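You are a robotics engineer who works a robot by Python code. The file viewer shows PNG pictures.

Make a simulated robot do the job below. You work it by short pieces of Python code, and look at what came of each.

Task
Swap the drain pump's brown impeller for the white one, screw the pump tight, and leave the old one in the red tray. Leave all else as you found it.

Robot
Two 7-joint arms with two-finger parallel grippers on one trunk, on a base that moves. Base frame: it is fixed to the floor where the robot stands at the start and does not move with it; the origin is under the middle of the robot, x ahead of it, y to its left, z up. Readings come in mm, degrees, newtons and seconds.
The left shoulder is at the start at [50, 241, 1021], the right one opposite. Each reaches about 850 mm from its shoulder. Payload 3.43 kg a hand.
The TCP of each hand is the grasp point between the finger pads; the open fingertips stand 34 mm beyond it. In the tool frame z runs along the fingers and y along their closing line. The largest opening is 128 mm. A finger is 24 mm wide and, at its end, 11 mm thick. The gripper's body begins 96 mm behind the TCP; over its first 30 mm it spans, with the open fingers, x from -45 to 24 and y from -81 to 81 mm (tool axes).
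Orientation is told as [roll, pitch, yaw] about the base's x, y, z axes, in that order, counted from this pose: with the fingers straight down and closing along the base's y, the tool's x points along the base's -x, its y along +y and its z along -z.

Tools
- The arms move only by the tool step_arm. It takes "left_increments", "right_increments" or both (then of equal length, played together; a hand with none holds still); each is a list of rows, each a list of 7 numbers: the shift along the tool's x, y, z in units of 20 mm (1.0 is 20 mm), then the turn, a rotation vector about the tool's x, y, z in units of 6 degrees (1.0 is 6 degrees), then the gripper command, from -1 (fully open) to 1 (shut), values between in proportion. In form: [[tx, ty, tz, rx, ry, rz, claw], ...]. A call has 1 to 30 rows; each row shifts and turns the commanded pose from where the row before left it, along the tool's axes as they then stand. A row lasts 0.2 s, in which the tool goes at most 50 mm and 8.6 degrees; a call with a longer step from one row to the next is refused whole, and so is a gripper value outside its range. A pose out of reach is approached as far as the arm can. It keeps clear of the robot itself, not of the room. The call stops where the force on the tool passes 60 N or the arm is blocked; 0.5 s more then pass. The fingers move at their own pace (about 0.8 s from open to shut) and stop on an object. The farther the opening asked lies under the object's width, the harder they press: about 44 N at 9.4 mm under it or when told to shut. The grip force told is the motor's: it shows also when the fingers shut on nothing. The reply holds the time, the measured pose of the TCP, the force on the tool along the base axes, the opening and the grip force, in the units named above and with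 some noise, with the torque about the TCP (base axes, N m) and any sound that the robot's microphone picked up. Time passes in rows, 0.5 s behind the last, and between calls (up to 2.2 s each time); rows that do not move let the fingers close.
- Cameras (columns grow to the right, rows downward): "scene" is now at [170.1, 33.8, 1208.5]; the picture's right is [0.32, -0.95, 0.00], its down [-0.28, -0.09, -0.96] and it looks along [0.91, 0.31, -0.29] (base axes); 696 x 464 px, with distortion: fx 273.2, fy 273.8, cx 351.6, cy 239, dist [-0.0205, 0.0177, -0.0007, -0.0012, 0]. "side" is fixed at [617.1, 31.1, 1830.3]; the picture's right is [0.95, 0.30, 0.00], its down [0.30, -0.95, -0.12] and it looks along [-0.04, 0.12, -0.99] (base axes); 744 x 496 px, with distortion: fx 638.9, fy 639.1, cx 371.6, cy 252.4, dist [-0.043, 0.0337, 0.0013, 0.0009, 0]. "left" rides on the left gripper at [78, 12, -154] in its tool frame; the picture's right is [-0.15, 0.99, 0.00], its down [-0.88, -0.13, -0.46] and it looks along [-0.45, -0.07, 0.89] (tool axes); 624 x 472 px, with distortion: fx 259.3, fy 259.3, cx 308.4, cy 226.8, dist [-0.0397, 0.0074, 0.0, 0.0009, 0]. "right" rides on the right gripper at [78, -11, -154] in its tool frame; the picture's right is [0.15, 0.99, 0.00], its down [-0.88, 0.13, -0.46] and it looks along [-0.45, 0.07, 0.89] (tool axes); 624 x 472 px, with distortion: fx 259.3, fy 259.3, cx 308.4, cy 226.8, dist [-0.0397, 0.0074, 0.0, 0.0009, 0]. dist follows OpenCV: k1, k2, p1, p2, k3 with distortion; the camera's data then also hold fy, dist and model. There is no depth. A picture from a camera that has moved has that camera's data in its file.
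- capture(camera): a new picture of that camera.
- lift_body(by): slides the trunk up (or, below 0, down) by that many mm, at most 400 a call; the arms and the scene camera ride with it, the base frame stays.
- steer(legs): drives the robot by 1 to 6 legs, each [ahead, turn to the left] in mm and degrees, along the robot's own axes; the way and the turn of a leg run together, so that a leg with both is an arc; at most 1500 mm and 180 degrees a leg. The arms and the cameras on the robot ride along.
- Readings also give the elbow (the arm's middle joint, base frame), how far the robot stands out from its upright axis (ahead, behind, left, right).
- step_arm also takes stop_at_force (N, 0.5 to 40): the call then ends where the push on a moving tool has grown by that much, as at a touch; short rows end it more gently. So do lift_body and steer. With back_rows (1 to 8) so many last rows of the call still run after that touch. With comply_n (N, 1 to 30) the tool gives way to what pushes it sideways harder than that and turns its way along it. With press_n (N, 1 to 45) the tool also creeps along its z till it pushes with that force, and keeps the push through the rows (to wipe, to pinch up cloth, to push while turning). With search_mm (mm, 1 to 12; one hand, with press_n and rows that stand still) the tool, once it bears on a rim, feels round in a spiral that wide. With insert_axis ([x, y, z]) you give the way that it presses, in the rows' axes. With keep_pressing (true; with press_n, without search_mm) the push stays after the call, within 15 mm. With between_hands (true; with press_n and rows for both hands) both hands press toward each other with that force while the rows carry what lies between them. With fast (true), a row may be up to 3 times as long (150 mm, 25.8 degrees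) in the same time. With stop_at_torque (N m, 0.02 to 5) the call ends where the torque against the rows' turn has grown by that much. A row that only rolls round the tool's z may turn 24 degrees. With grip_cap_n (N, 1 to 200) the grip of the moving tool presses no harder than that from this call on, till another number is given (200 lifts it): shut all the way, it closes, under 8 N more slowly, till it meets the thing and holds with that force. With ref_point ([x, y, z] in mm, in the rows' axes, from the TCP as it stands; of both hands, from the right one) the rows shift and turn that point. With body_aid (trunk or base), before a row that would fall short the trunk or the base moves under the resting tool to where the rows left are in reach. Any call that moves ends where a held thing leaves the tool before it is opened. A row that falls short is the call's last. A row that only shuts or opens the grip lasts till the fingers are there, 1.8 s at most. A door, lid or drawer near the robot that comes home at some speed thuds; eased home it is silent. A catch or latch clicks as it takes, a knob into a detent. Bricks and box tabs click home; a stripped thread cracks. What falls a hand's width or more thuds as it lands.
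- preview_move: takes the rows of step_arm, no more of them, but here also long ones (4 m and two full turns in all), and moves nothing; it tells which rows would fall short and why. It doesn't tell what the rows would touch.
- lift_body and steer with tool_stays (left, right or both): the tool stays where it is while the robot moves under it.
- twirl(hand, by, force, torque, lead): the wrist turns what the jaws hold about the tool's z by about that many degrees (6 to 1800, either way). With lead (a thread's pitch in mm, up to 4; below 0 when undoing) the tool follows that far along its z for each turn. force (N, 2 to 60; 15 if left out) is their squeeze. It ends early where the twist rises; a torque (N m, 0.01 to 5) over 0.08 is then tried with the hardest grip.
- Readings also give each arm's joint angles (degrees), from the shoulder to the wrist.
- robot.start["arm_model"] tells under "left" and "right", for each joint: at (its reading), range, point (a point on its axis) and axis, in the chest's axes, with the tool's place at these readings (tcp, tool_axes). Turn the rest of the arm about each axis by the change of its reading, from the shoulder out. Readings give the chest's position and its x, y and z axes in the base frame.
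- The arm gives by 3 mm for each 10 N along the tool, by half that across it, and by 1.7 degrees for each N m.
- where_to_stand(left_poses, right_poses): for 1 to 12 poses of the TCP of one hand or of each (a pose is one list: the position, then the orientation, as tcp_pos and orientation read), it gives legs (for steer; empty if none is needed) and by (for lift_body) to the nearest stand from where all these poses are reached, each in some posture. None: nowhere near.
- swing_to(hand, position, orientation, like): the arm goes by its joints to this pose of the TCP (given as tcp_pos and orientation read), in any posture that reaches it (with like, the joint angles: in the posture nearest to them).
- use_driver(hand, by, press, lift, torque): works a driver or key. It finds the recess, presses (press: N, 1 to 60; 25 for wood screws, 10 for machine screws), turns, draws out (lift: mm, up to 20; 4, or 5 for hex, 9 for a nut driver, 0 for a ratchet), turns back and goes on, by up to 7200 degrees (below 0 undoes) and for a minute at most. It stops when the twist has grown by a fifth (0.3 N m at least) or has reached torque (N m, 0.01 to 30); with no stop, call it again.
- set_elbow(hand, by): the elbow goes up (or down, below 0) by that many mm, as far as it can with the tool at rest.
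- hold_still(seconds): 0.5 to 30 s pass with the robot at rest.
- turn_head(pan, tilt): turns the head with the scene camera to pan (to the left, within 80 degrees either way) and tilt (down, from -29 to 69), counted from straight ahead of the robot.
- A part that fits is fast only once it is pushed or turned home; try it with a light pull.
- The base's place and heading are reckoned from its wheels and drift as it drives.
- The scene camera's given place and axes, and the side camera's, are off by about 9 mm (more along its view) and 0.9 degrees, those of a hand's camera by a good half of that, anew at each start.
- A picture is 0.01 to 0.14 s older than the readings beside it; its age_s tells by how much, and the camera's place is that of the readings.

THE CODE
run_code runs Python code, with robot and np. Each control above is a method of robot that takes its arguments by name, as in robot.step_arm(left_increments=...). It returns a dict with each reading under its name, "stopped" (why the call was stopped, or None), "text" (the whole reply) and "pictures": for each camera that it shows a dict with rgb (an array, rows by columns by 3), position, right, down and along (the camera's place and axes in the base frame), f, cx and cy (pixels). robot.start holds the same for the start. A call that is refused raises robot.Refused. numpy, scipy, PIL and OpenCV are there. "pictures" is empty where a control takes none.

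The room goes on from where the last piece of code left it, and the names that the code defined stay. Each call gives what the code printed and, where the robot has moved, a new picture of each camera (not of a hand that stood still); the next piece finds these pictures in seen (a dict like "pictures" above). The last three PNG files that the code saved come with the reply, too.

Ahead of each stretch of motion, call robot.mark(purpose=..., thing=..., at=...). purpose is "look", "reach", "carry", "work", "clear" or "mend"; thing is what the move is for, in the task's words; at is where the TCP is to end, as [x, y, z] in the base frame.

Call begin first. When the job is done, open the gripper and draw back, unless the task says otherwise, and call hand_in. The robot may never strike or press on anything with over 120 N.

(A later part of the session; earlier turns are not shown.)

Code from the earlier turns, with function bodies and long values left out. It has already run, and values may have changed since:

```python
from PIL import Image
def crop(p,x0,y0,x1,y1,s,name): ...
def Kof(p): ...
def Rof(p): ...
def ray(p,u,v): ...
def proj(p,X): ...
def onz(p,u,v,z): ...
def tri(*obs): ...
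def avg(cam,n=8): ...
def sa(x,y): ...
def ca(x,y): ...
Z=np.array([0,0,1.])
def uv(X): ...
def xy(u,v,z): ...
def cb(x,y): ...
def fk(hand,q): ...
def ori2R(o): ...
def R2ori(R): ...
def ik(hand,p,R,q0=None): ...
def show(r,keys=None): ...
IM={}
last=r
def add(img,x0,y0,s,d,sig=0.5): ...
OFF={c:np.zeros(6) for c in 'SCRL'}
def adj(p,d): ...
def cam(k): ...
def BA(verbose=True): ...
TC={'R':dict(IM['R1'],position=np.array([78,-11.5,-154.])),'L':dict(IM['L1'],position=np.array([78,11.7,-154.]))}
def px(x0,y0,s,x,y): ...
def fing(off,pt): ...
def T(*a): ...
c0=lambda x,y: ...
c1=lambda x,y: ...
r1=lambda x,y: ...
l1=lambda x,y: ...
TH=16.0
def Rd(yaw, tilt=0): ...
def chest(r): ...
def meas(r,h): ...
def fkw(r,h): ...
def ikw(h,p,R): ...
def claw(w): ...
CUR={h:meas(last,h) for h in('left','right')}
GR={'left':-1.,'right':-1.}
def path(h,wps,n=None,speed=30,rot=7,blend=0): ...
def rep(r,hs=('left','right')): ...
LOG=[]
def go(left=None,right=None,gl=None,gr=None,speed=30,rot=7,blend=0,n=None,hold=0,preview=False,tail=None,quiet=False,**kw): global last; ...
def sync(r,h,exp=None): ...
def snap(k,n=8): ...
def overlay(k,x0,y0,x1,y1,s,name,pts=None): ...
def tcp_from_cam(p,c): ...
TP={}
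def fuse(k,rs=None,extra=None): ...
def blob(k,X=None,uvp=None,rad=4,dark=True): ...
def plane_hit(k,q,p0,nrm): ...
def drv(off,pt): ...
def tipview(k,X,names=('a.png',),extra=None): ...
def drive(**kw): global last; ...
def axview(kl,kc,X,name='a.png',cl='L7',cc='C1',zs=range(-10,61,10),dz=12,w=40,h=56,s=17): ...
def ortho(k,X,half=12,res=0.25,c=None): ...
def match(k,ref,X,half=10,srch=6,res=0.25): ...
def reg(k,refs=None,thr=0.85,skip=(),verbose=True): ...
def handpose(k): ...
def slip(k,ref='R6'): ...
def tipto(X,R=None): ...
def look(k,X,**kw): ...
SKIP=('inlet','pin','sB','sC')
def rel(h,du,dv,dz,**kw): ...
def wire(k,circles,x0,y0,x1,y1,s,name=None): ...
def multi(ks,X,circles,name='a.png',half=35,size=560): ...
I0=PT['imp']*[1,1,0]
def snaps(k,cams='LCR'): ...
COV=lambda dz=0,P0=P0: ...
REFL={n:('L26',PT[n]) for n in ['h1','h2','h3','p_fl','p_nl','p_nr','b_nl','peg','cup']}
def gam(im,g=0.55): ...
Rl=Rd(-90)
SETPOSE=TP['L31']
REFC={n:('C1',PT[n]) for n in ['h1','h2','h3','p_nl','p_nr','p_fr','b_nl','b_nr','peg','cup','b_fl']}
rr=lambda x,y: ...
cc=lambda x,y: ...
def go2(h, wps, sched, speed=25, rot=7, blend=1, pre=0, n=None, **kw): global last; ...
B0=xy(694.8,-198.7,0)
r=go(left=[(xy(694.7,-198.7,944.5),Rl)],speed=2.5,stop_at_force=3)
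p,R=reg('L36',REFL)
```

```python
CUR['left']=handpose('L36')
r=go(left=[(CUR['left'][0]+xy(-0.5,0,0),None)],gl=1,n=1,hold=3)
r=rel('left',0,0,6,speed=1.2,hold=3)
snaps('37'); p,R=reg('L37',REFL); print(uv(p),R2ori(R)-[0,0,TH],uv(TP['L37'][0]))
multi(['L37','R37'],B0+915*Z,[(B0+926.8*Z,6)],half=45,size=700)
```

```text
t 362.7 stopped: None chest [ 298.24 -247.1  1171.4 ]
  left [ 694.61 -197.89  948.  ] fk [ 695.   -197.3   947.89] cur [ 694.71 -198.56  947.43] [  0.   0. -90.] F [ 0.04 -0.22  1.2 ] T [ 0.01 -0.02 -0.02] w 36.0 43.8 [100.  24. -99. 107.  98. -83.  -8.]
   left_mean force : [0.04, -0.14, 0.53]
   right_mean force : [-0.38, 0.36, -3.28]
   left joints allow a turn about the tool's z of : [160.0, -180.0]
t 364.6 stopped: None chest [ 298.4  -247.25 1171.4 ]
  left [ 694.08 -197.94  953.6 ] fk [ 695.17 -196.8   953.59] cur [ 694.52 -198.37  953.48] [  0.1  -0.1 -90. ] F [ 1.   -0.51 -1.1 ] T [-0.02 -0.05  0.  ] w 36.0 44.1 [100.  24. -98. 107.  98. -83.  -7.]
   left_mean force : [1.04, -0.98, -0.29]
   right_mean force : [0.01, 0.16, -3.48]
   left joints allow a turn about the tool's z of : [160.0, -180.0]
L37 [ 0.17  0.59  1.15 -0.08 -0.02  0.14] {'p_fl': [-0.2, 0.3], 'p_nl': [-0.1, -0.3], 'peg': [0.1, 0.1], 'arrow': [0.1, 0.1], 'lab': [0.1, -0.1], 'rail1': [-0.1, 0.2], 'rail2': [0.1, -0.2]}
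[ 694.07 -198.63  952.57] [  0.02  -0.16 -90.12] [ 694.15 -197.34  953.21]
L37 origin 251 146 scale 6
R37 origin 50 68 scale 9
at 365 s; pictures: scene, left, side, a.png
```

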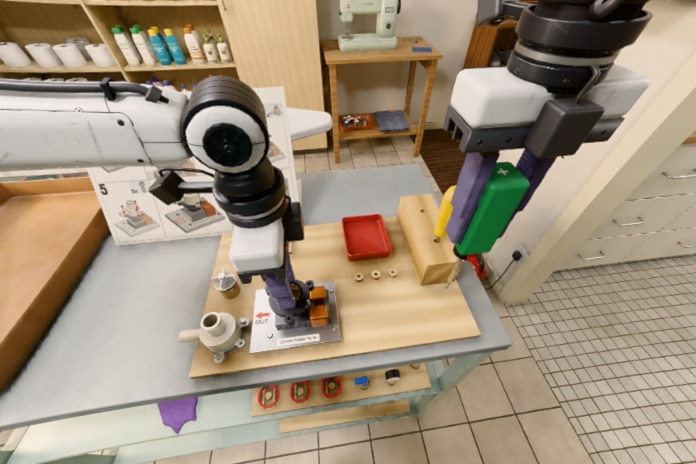

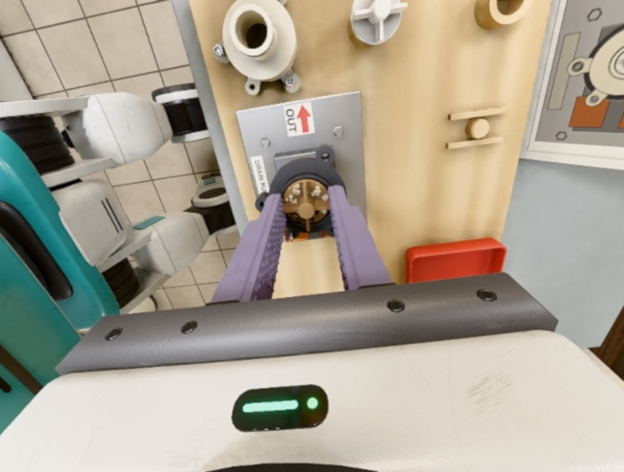

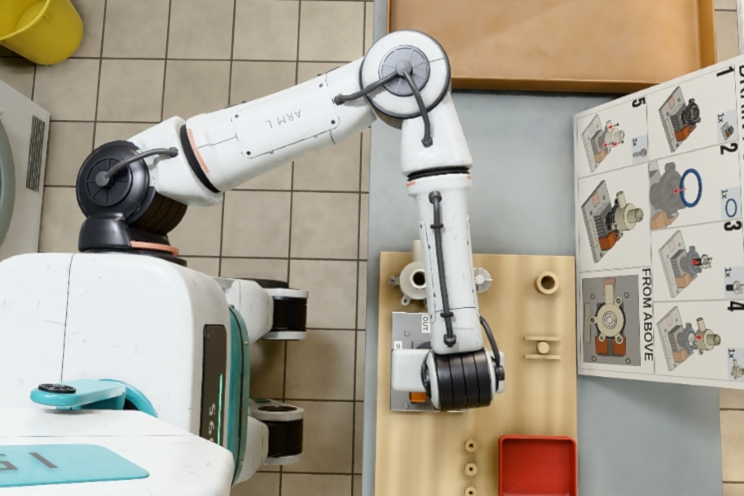

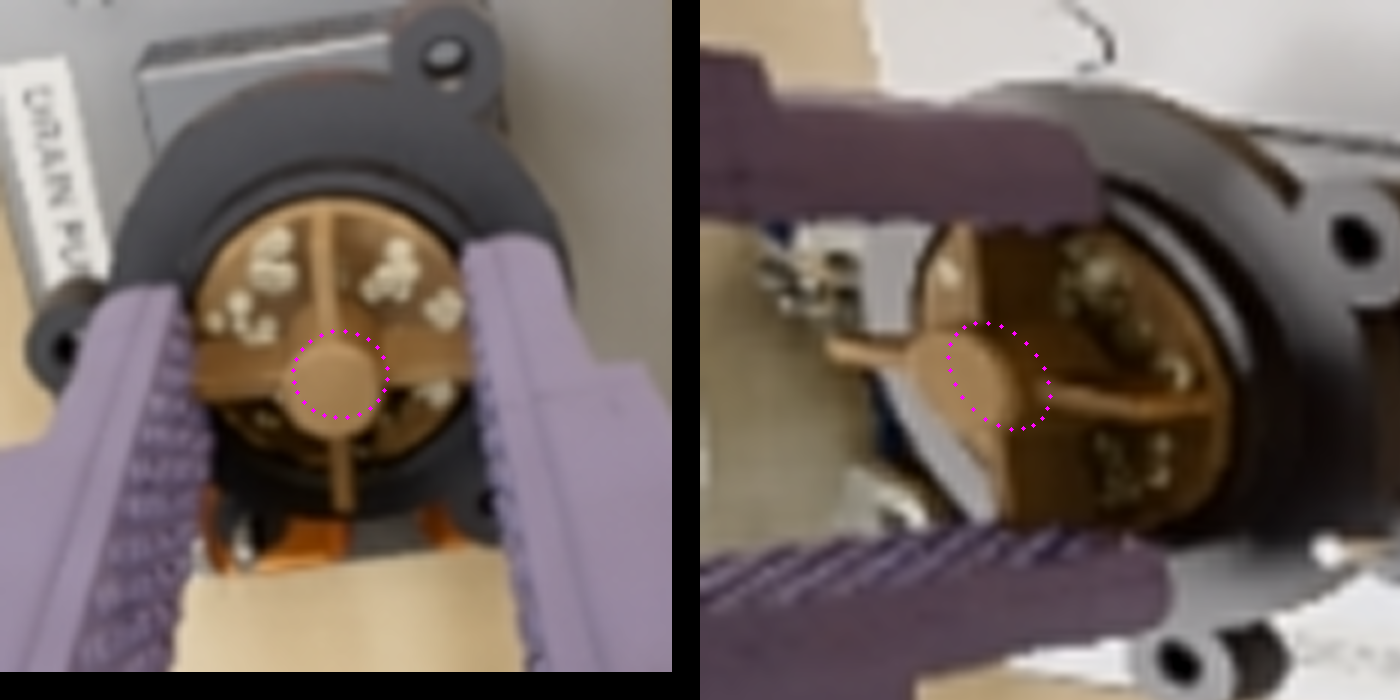

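```python
CUR['left']=handpose('L37'); p=CUR['left'][0]
robot.mark(purpose='work',thing='brown impeller',at=xy(694.7,-198.7,1005).tolist())
r=go(left=[(p+xy(0.3,-0.4,5),None),(p+xy(0.3,-0.4,52),None)],speed=4,stop_at_force=18)
snaps('38'); p,R=reg('L38',REFL); print(uv(p))
multi(['L38','R38'],B0+935*Z,[],half=55,size=700)
Image.fromarray(gam(np.array(Image.open('a.png')),0.7)).save('a.png')
c=cam('R2'); print([uv(onz(c,*px(150,0,4,*q),853)) for q in [(497,18),(858,78),(795,408),(468,358)]])
```

```text
t 367.9 stopped: None chest [ 298.33 -247.13 1171.4 ]
  left [ 694.82 -200.35 1005.8 ] fk [ 695.87 -198.2  1005.41] cur [ 694.5  -199.42 1004.94] [  0.   0. -90.] F [-0.19  0.06  0.1 ] T [0.01 0.01 0.  ] w 36.0 44.3 [105.  24. -94. 106. 104. -89.  -9.]
   left joints allow a turn about the tool's z of : [160.0, -210.0]
L38 [ 0.27 -0.08  1.3  -0.03 -0.01  0.12] {'p_fl': [-1.0, 0.5], 'p_nl': [-0.0, -0.3], 'peg': [0.0, 0.1], 'bolt1': [0.1, -0.3], 'bolt2': [0.2, 0.0], 'arrow': [0.1, 0.1], 'lab': [0.1, -0.0], 'rail1': [-0.1, 0.1], 'rail2': [0.1, -0.3]}
[ 695.11 -199.9  1003.84]
L38 origin 246 128 scale 6
R38 origin 23 56 scale 7
[array([ 799.99, -308.08,  853.  ]), array([ 913.25, -308.07,  853.  ]), array([ 912.26, -404.15,  853.  ]), array([ 797.64, -403.44,  853.  ])]
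at 368 s; pictures: scene, left, side, a.png
```

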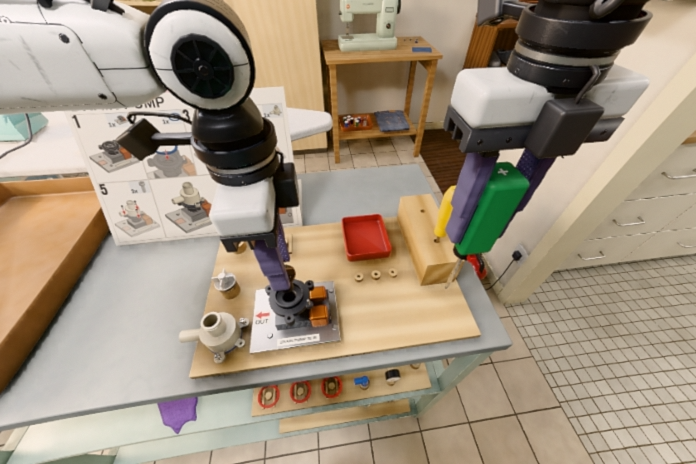

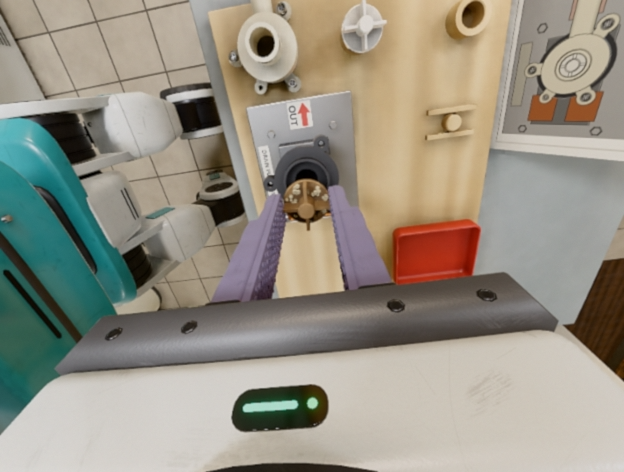

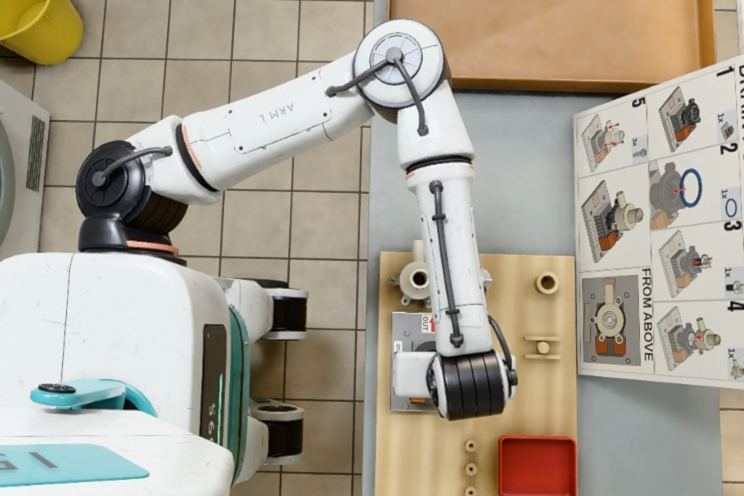

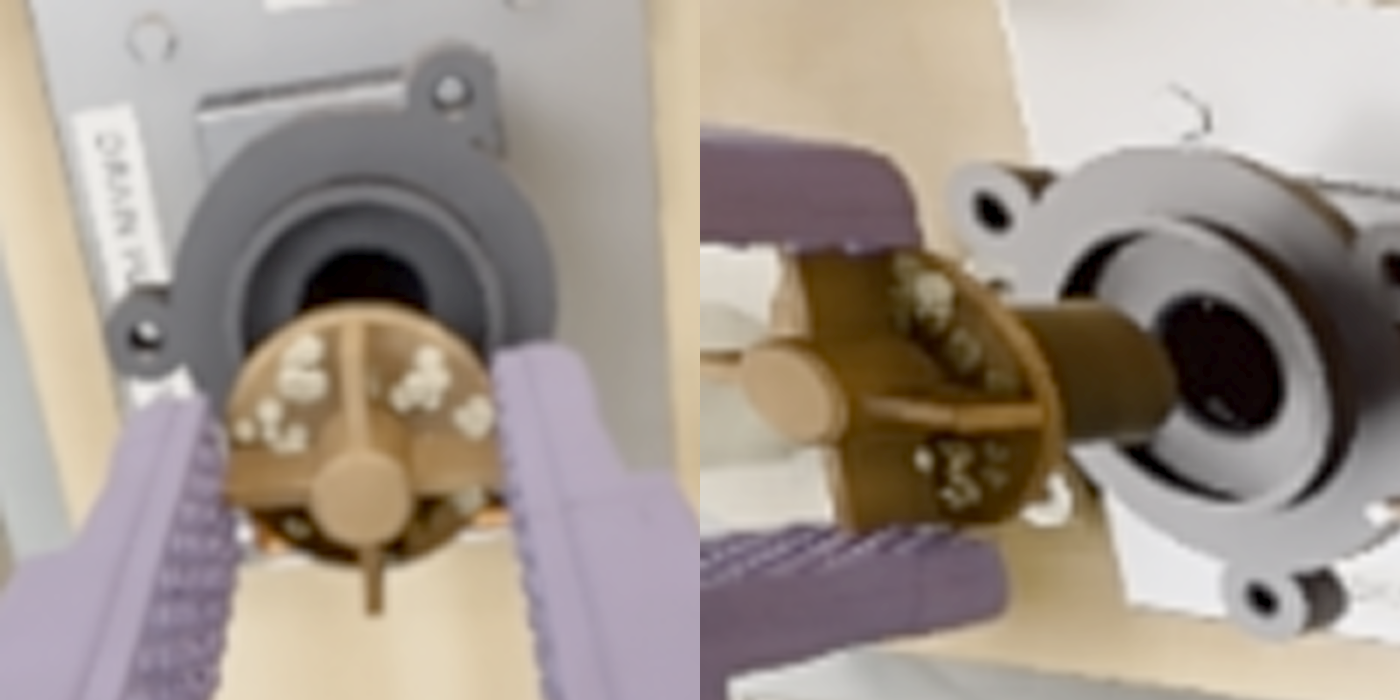

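```python
CUR['left']=handpose('L38'); p,R=CUR['left']
multi(['R38','C38'],B0+925*Z,[(p-76*Z,9.5),(p-39*Z,19),(p-20.4*Z,6),(B0+904*Z,10.5)],half=45,size=700)
TR=xy(848,-352,0)
W=[(xy(740,-245,1008),Rl),(xy(825,-330,975),Rl),(TR+945*Z,Rl),(TR+918*Z,Rl)]
print(ikw('left',TR+918*Z,Rl),ikw('left',TR+905*Z,Rl))
go(left=W+[(TR+903*Z,Rl)],speed=22,blend=1,preview=True)
```

```text
R38 origin 42 67 scale 8
C38 origin 258 261 scale 12
(array([ 89., -23., -93.,  23.,  91., -88., -44.]), np.float64(0.0), array([ 628., -148., 1164.])) (array([ 87., -23., -93.,  23.,  90., -87., -44.]), np.float64(0.0), array([ 627., -149., 1157.]))
14 left hand would fall short: row 12, 13 (row 12: the arm would meet the robot's body; short by 17.0 mm and 0.0 degrees; no clear posture reaches the last pose from here; it does with the base 100.0 mm ahead and 0.0 to the left; it does with the tool turned by [4.0, -14.0, 0.0] degrees about the base axes; with body_aid the robot looks for a place from which the rows are in reach)
at 368 s; pictures: scene, side, a.png
```

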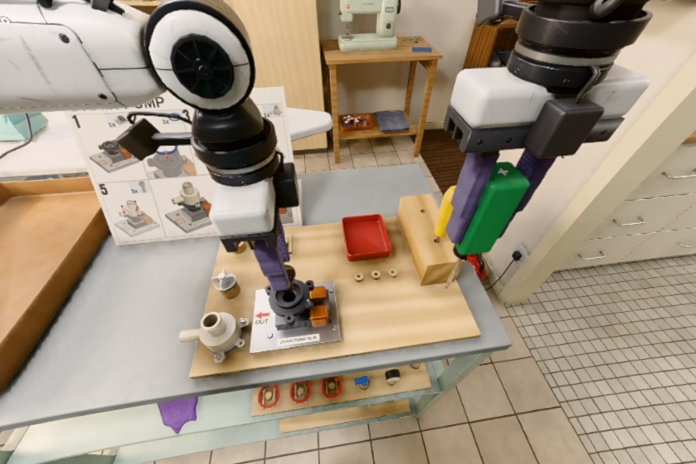

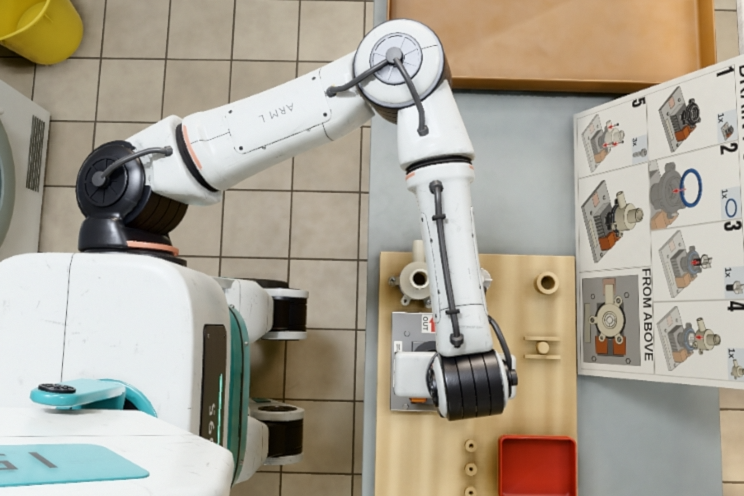

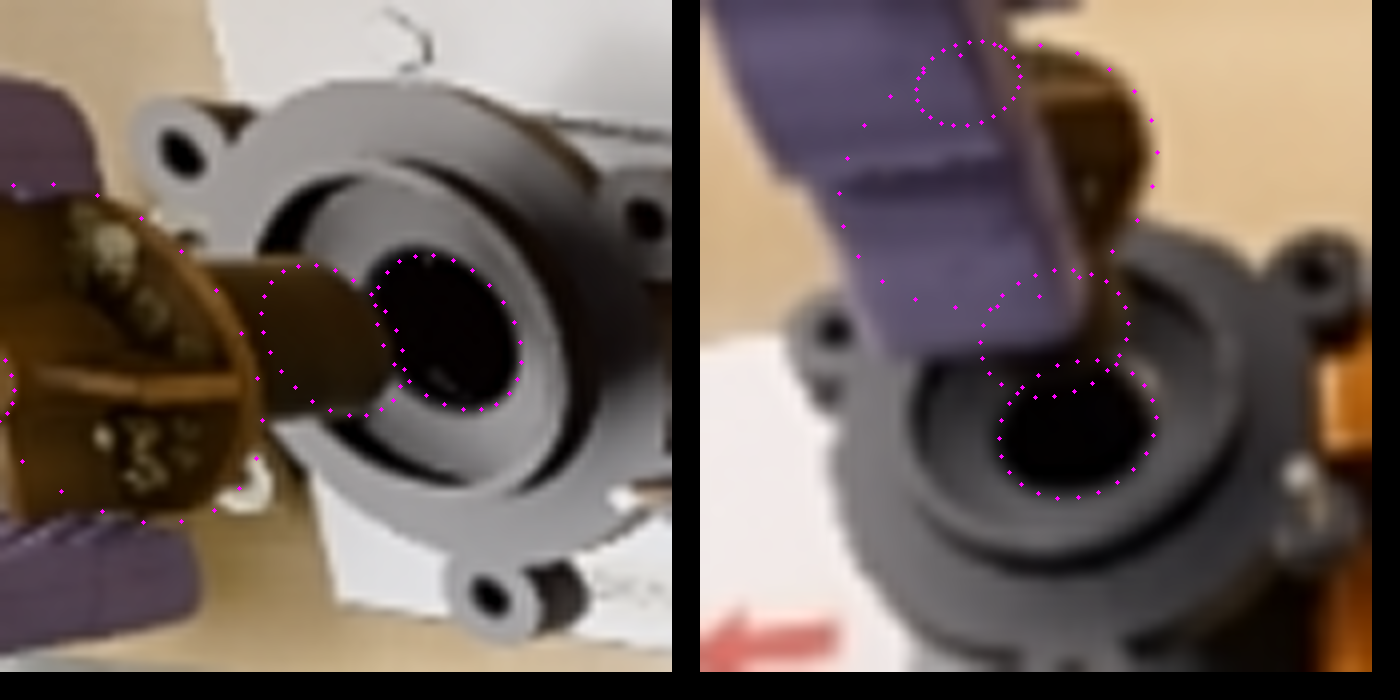

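```python
for u_,v_ in [(848,-345),(856,-345),(840,-340),(850,-340),(846,-335)]:
    TR=xy(u_,v_,0); W=[(xy(740,-242,1008),Rl),(TR+xy(-22,20,975),Rl),(TR+945*Z,Rl),(TR+918*Z,Rl)]
    print(u_,v_,end=' '); go(left=W+[(TR+900*Z,Rl)],speed=22,blend=1,preview=True)
```

```text
848 -345 14 left hand would fall short: row 12, 13 (row 12: the arm would meet the robot's body; short by 5.0 mm and 0.0 degrees; no clear posture reaches the last pose from here; it does with the base 100.0 mm ahead and 0.0 to the left; it does with the tool turned by [4.0, -14.0, 0.0] degrees about the base axes; with body_aid the robot looks for a place from which the rows are in reach)
856 -345 14 left hand would fall short: row 12, 13 (row 12: the arm would meet the robot's body; short by 20.0 mm and 0.0 degrees; no clear posture reaches the last pose from here; it does with the base 100.0 mm ahead and 0.0 to the left; it does with the tool turned by [4.0, -14.0, 0.0] degrees about the base axes; with body_aid the robot looks for a place from which the rows are in reach)
840 -340 14 every row is in reach
850 -340 14 left hand would fall short: row 13 (row 13: the arm would meet the robot's body; short by 14.0 mm and 0.0 degrees; no clear posture reaches the last pose from here; it does with the base 100.0 mm ahead and 0.0 to the left; it does with the tool turned by [4.0, -14.0, 0.0] degrees about the base axes; with body_aid the robot looks for a place from which the rows are in reach)
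846 -335 14 every row is in reach
at 368 s; pictures: scene, side
```

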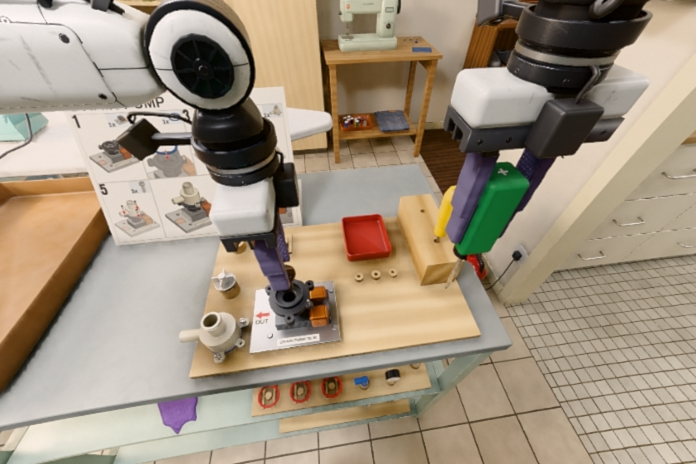

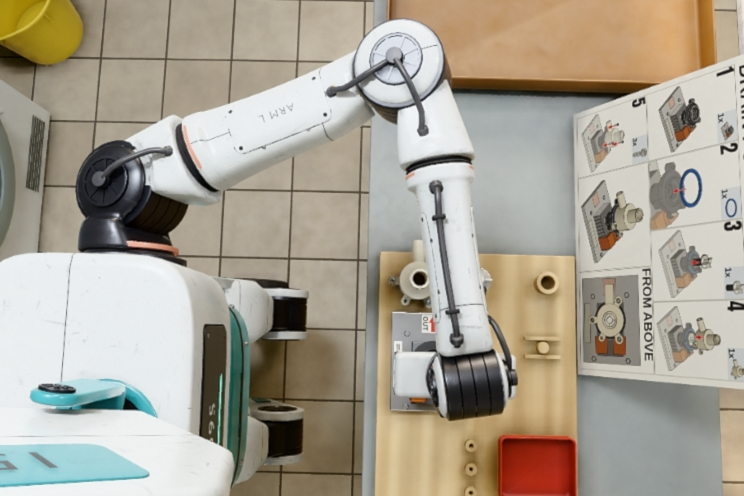

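```python
TR=xy(838,-339,0); W=[(xy(740,-242,1008),Rl),(TR+xy(-22,20,975),Rl),(TR+945*Z,Rl),(TR+918*Z,Rl)]
robot.mark(purpose='carry',thing='brown impeller',at=(TR+907*Z).tolist())
r=go(left=W,speed=22,blend=1)
if not r['stopped']:
    r=go(left=[(TR+900*Z,Rl)],speed=2,stop_at_force=2.5)
snaps('39')
multi(['L39','R39'],TR+860*Z,[],half=70,size=700)
```

```text
t 370.9 stopped: None chest [ 298.33 -247.13 1171.3 ]
  left [ 838.8  -338.34  916.2 ] fk [ 837.91 -338.09  918.21] cur [ 838.24 -338.8   917.46] [  0.   0. -90.] F [ 0.65  0.43 -0.3 ] T [-0.01 -0.01 -0.01] w 36.0 44.2 [ 91. -15. -97.  38.  96. -86. -37.]
   left joints allow a turn about the tool's z of : [130.0, -210.0]
t 372.7 stopped: stopped in row 7 (left hand): the force on the tool changed by as much as was asked; the commanded pose now lies on the row's line, as far along as the tool got chest [ 298.24 -247.1  1171.2 ]
  left [ 838.11 -336.46  912.4 ] fk [ 837.37 -336.84  911.6 ] cur [ 838.11 -336.46  912.4 ] [  0.   0. -90.] F [-0.65 -0.43  0.3 ] T [0.01 0.02 0.03] w 36.0 43.5 [ 91. -15. -99.  38.  98. -85. -37.]
   left joints allow a turn about the tool's z of : [130.0, -210.0]
   stopped in row 7 (left hand) : the force on the tool changed by as much as was asked; the commanded pose now lies on the row's line, as far along as the tool got
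L39 origin 226 117 scale 4
R39 origin 162 0 scale 5
at 373 s; pictures: scene, left, side, a.png
```

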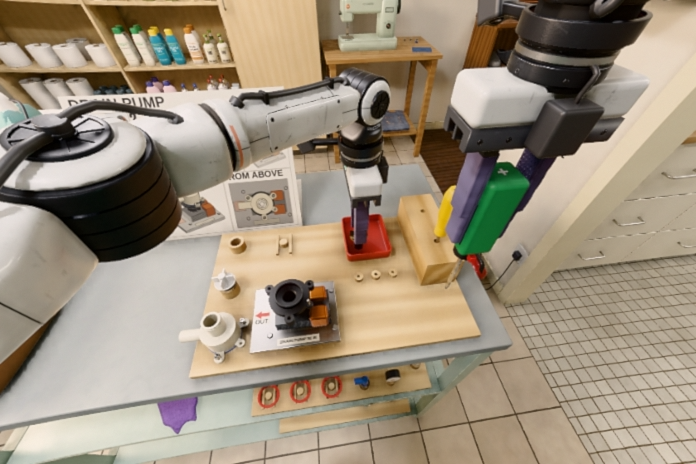

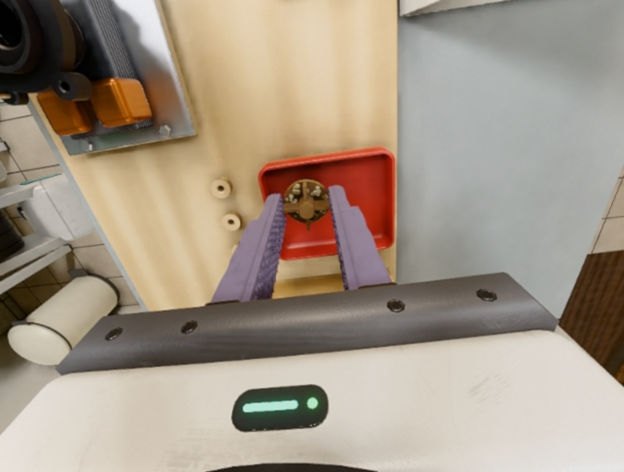

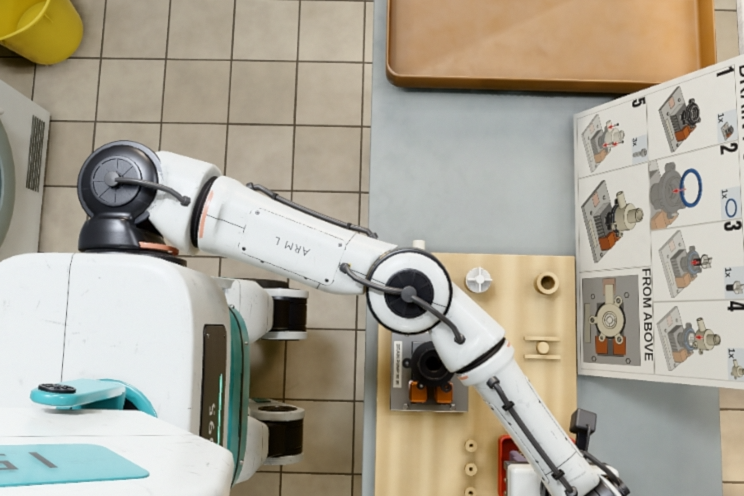

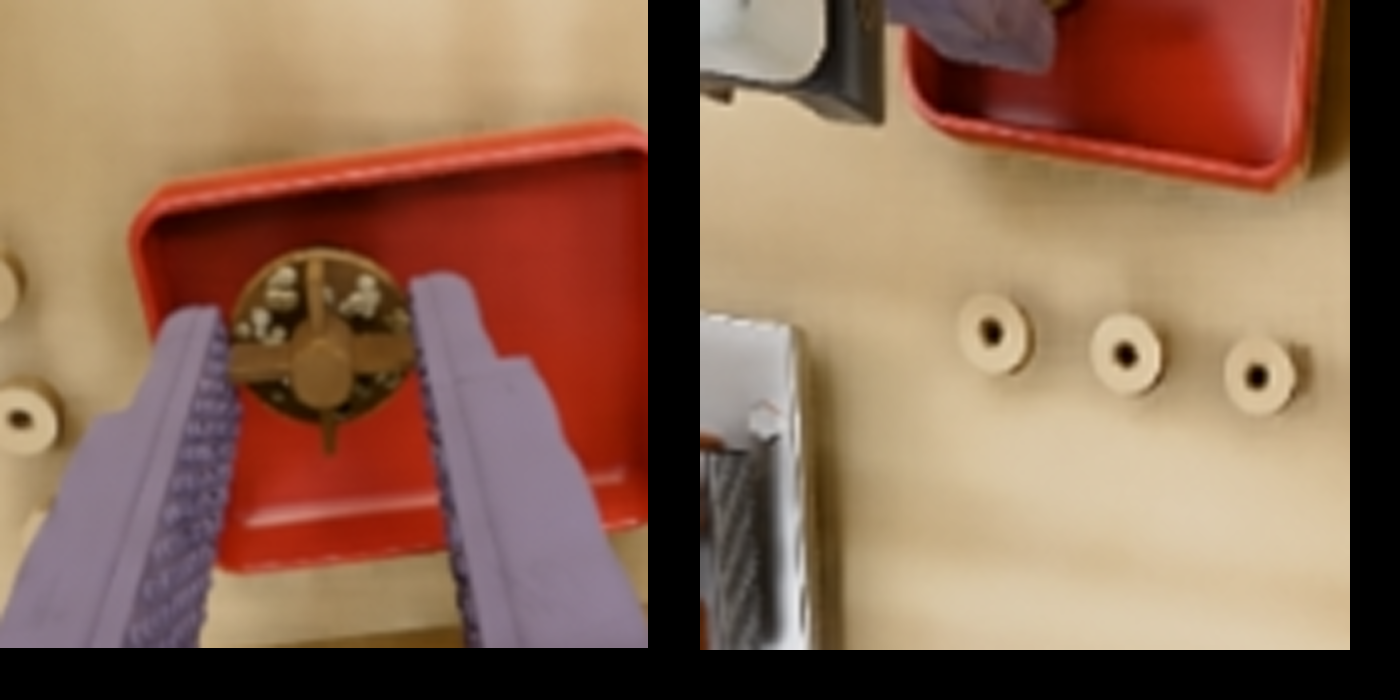

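```python
CUR['left']=TP['L39']
robot.mark(purpose='clear',thing='brown impeller',at=(TR+960*Z).tolist())
r=go(left=[(CUR['left'][0],None)],gl=claw(52),n=1,hold=1)
snaps('40','L'); crop(IM['L40'],226,117,400,280,4,'b.png')
robot.mark(purpose='reach',thing='white impeller',at=xy(766,-75.5,908.5).tolist())
p=CUR['left'][0]
r=go(left=[(p+40*Z,Rl),(xy(825,-290,972),Rl),(xy(775,-100,972),Rl),(xy(766,-74.5,955),Rl),(xy(766,-74.5,932),Rl)],speed=27,blend=1)
snaps('41'); p,R=reg('L41',REFL,thr=0.75); print(uv(p),R2ori(R)-[0,0,TH],uv(TP['L41'][0]))
multi(['L41','C41'],I0+870*Z,[(I0+888.7*Z,6),(I0+884.8*Z,18.3),(I0+869*Z,19)],half=40,size=700)
crop(IM['C41'],325,195,410,275,8,'c.png');
```

```text
t 373.7 stopped: None chest [ 298.33 -247.13 1171.2 ]
  left [ 838.17 -336.58  912.2 ] fk [ 837.9  -336.58  911.62] cur [ 837.64 -336.77  911.73] [  0.   0. -90.] F [-0.6   0.08 -0.3 ] T [-0.   -0.01  0.01] w 51.7 0.1 [ 91. -15. -99.  38.  98. -85. -37.]
   left_mean force : [0.25, 0.01, -0.04]
   right_mean force : [-0.12, -0.18, -3.07]
   left joints allow a turn about the tool's z of : [130.0, -210.0]
t 376.9 stopped: None chest [ 298.33 -247.13 1171.2 ]
  left [766.57 -75.55 931.2 ] fk [766.4  -75.2  931.53] cur [766.17 -74.81 931.76] [  0.   0. -90.] F [-0.34 -0.11 -0.2 ] T [0.02 0.04 0.02] w 51.7 0.1 [  97.   40. -100.  100.   95.  -84.  -30.]
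   left joints allow a turn about the tool's z of : [140.0, -200.0]
L41 [-0.67  1.92  1.86 -0.1  -0.02  0.08] {'p_fl': [-0.9, -0.3], 'b_nl': [0.1, 0.0], 'peg': [0.4, -0.1], 'cup': [-0.1, 0.8]}
[764.65 -78.03 930.37] [ -0.07  -0.11 -90.09] [765.79 -75.34 931.01]
L41 origin 263 146 scale 8
C41 origin 204 259 scale 17
at 377 s; pictures: scene, left, side, b.png, a.png, c.png
```

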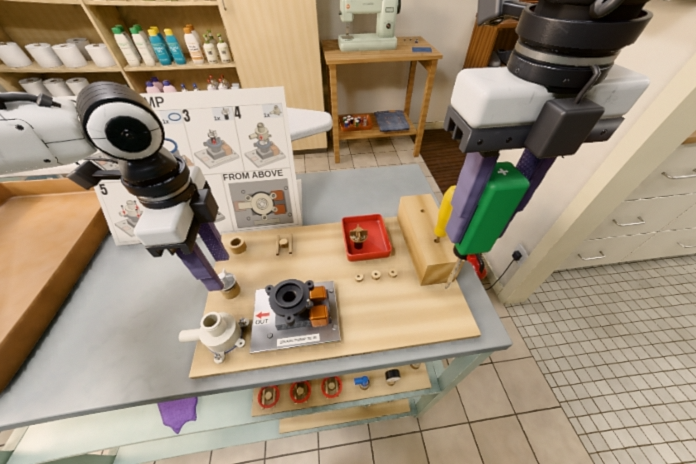

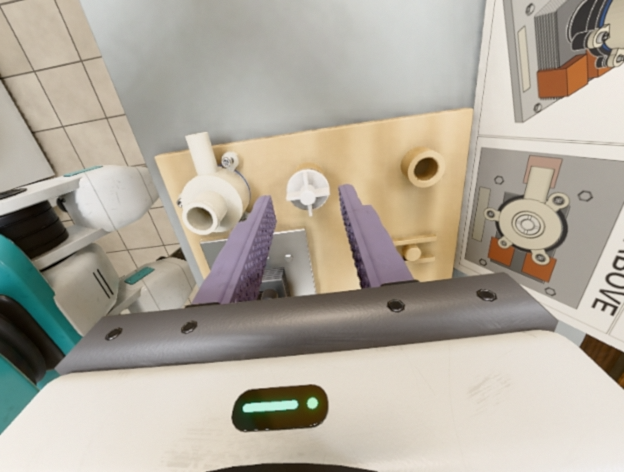

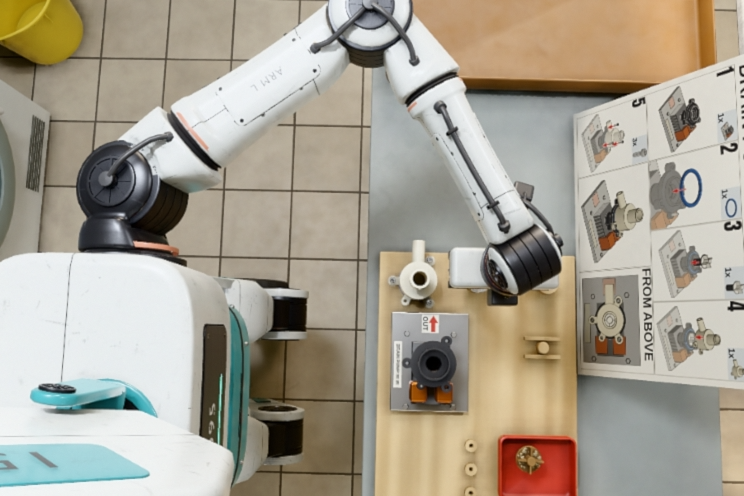

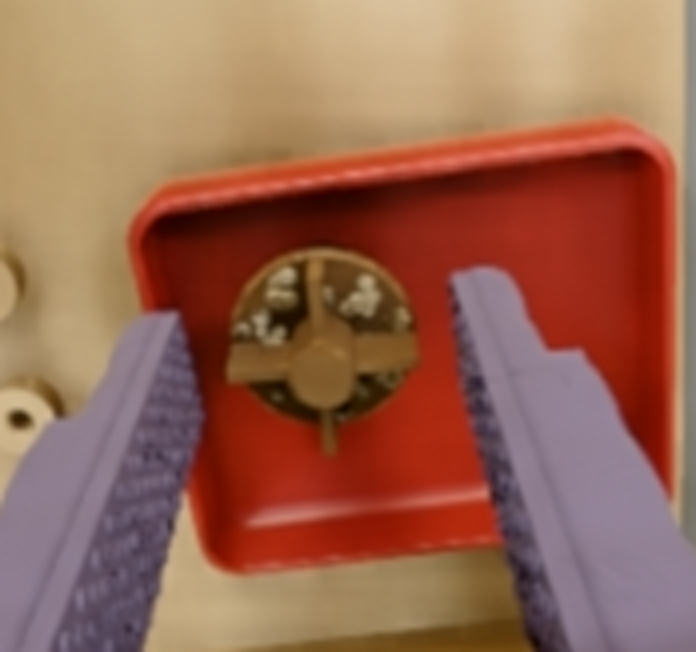

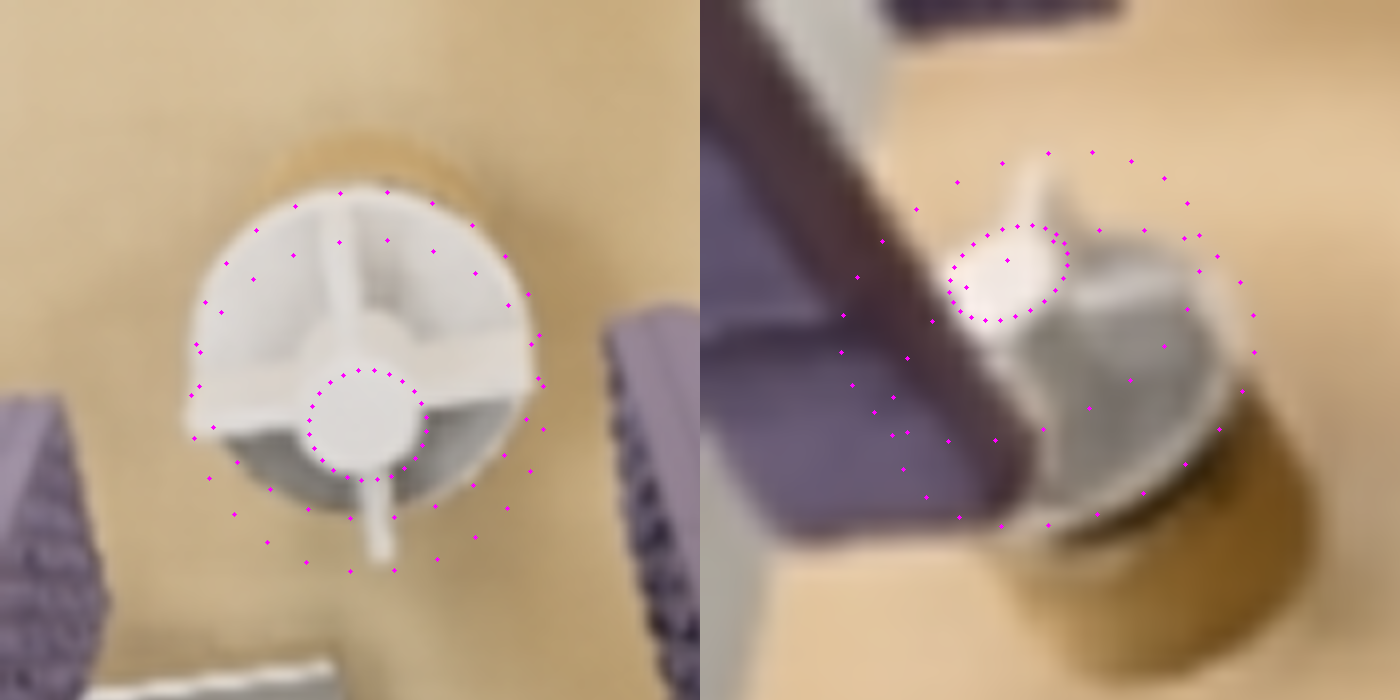

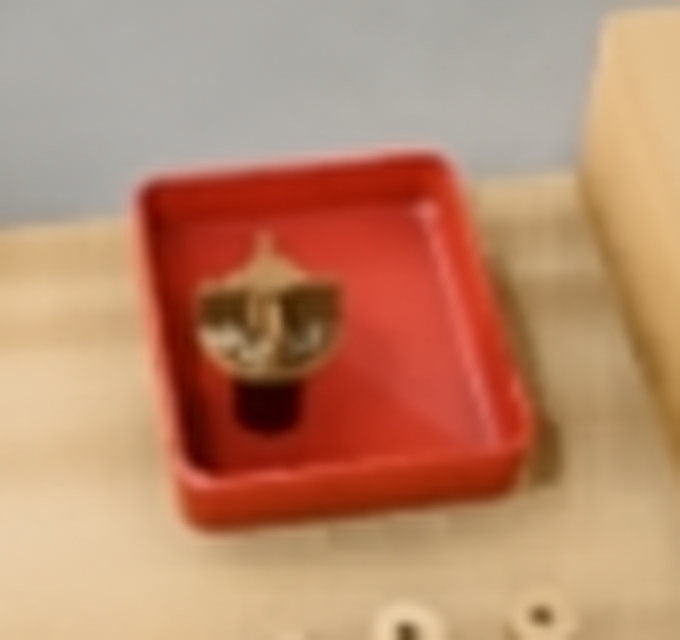

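```python
print(T(('L41',px(263,146,8,361,417)),('L33',px(220,0,6,943,90)),('R21',px(159,71,11,253,316)),('R16',px(211,78,12,932-640,347)),('C41',px(204,259,17,1007-700,274))))
CUR['left']=handpose('L41')
r=go(left=[(xy(765.8,-76.0,909.3),Rl)],speed=6)
snaps('42','L'); tl=adj(TC['L'],OFF['L']); print(uv(TP['L42'][0]))
Image.fromarray(np.hstack([crop(IM[k],270,170,345,240,9,'a.png') for k in('L36','L42')])).save('a.png')
```

```text
(array([766.26, -76.25, 887.97]), array([0.4 , 0.52, 0.3 , 0.18, 0.49]))
t 378.2 stopped: None chest [ 298.33 -247.13 1171.2 ]
  left [766.73 -72.88 910.7 ] fk [767.31 -72.   911.29] cur [766.08 -75.07 909.72] [ -0.1   0.  -90. ] F [-0.04  0.22 -0.4 ] T [-0.   -0.01  0.  ] w 51.7 0.1 [  95.   40. -101.  100.   93.  -82.  -30.]
   left joints allow a turn about the tool's z of : [140.0, -200.0]
[766.24 -72.25 910.69]
at 378 s; pictures: scene, left, side, a.png
```

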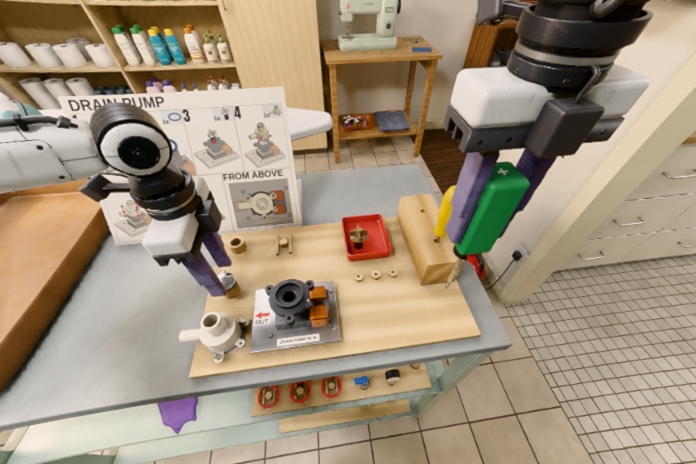

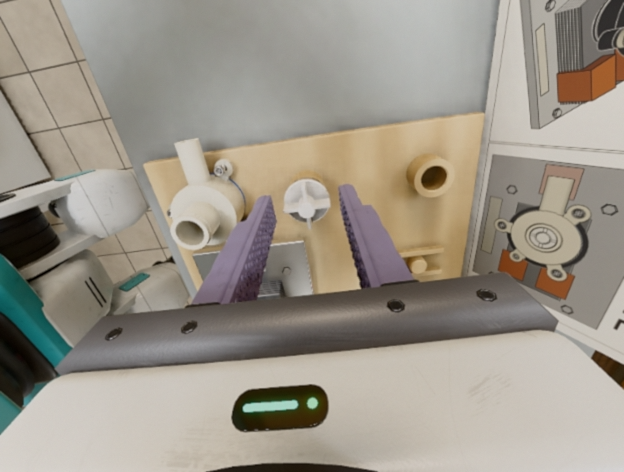

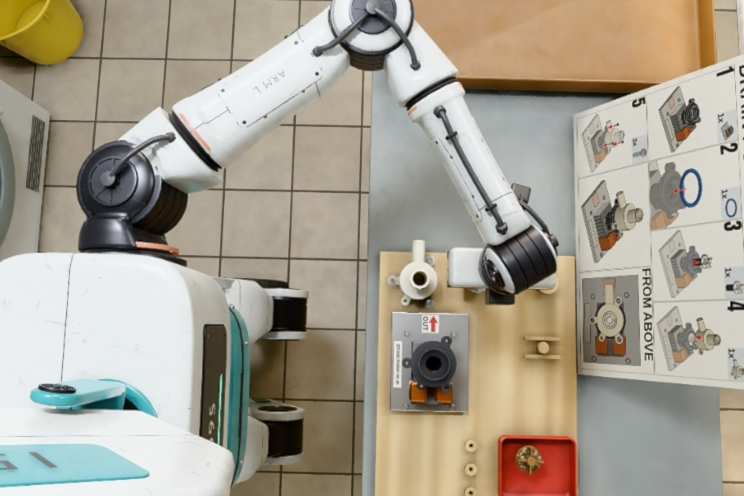

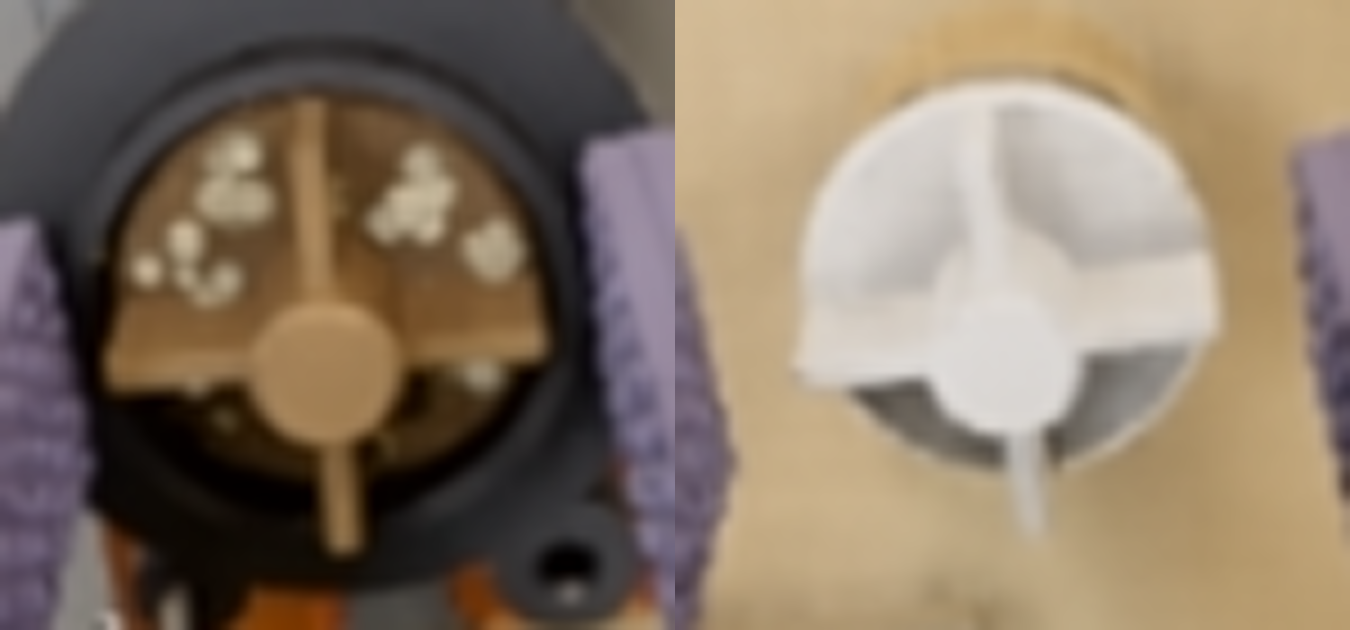

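```python
p=CUR['left'][0]
r=go2('left',[(p-1.2*Z,None)],{1:1.0},n=2,blend=0)
r=go(left=[(CUR['left'][0],None)],n=1,hold=0,quiet=True)
print(r['left_grip_width'],r['left_finger_force'])
snaps('43','L')
robot.mark(purpose='carry',thing='white impeller',at=xy(694.8,-198.7,948).tolist())
if 32<r['left_grip_width']<39:
    r=rel('left',0,0,36,speed=4.5,stop_at_force=15)
snaps('44','LC')
Image.fromarray(np.hstack([crop(IM[k],270,170,345,240,6,'a.png') for k in('L38','L43','L44')])).save('a.png')
```

```text
t 379.3 stopped: None chest [ 298.24 -247.1  1171.2 ]
  left [767.24 -72.93 910.  ] fk [767.43 -72.07 910.03] cur [766.43 -74.43 908.96] [ -0.1   0.  -90. ] F [-0.55  0.27  1.3 ] T [-0.01  0.   -0.02] w 35.8 43.5 [  95.   40. -101.  100.   93.  -82.  -31.]
   left joints allow a turn about the tool's z of : [140.0, -200.0]
35.8 43.9
t 381.8 stopped: None chest [ 298.33 -247.13 1170.8 ]
  left [767.29 -72.42 944.6 ] fk [768.05 -72.65 945.96] cur [766.86 -73.51 945.07] [ -0.1   0.  -90. ] F [-0.17  0.47 -0.3 ] T [-0.    0.03 -0.01] w 35.8 43.8 [  99.   40. -100.  100.   96.  -85.  -31.]
   left joints allow a turn about the tool's z of : [140.0, -200.0]
at 382 s; pictures: scene, left, side, a.png
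```

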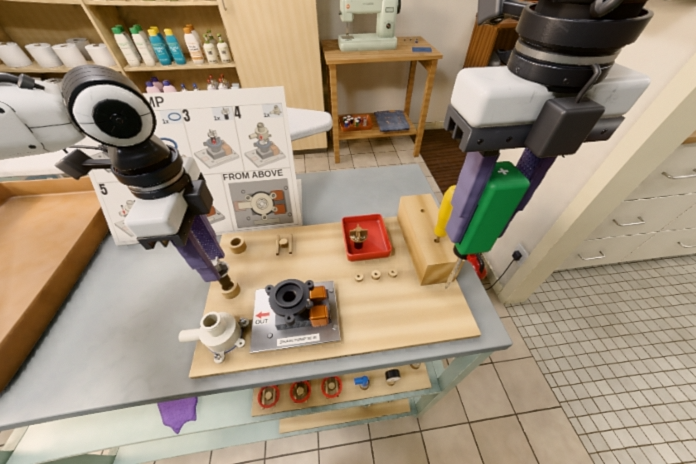

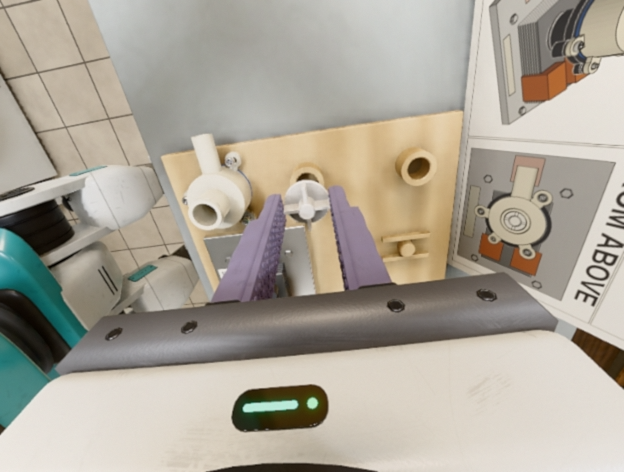

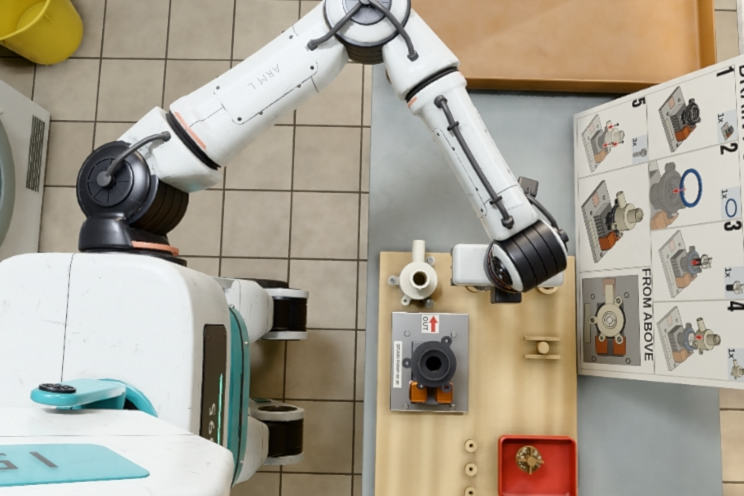

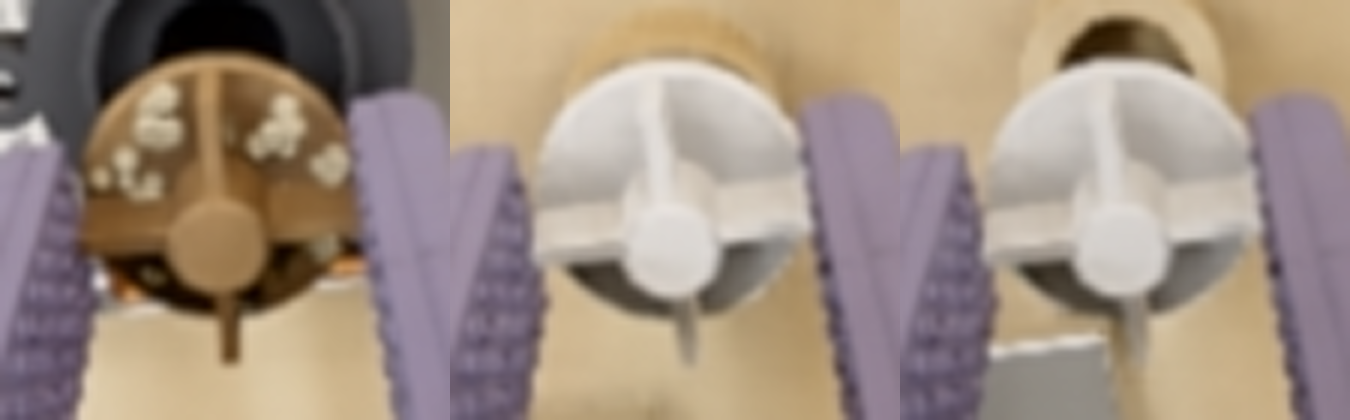

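```python
CUR['left']=TP['L44']
r=go(left=[(xy(762,-85,995),Rl),(xy(715,-165,1014),Rl),(xy(694.9,-197.6,1008),Rl),(xy(694.9,-197.6,988),Rl)],speed=18,blend=1)
snaps('45'); p,R=reg('L45',REFL); print(uv(p),R2ori(R)-[0,0,TH],uv(TP['L45'][0]))
reg('R45',skip=SKIP+('arrow','impd')); reg('C45',REFC)
multi(['R45','C45'],B0+920*Z,[(p-75*Z,9.5),(p-39*Z,19),(p-20.8*Z,6),(B0+905*Z,10.7)],half=45,size=700)
Image.fromarray(gam(np.array(Image.open('a.png')),0.6)).save('a.png')
```

```text
t 384.7 stopped: None chest [ 298.46 -247.06 1170.6 ]
  left [ 694.64 -197.8   986.4 ] fk [ 695.33 -197.67  987.92] cur [ 694.82 -197.66  987.52] [  0.    0.1 -89.9] F [-0.22 -0.04 -1.  ] T [0.   0.01 0.02] w 35.8 43.3 [104.  24. -95. 106. 102. -87.  -8.]
   left joints allow a turn about the tool's z of : [160.0, -210.0]
L45 [ 0.32  0.45  0.61 -0.08  0.    0.1 ] {'p_fl': [-0.7, 0.2], 'p_nl': [0.0, -0.4], 'peg': [-0.0, 0.1], 'bolt2': [0.2, 0.1], 'arrow': [0.1, 0.0], 'lab': [0.0, -0.0], 'rail1': [-0.1, 0.1], 'rail2': [0.2, -0.1]}
[ 694.72 -198.65  986.99] [ -0.02   0.   -90.05] [ 694.53 -197.72  987.23]
R45 [ 0.88  0.41 -0.76  0.   -0.    0.05] {'h1': [-0.1, 0.1], 'h2': [0.1, 0.2], 'h3': [-0.0, 0.0], 'p_fl': [-0.1, -0.2], 'b_nr': [0.4, -0.0]}
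C45 [-0.07  0.24 -0.05 -0.02 -0.01 -0.03] {'h1': [-0.2, -0.1], 'h2': [-0.1, -0.1], 'h3': [0.0, -0.1], 'p_nr': [0.0, 0.3], 'b_nl': [0.1, -0.0], 'b_nr': [0.0, 0.0]}
R45 origin 45 67 scale 9
C45 origin 259 262 scale 12
at 385 s; pictures: scene, left, side, a.png
```

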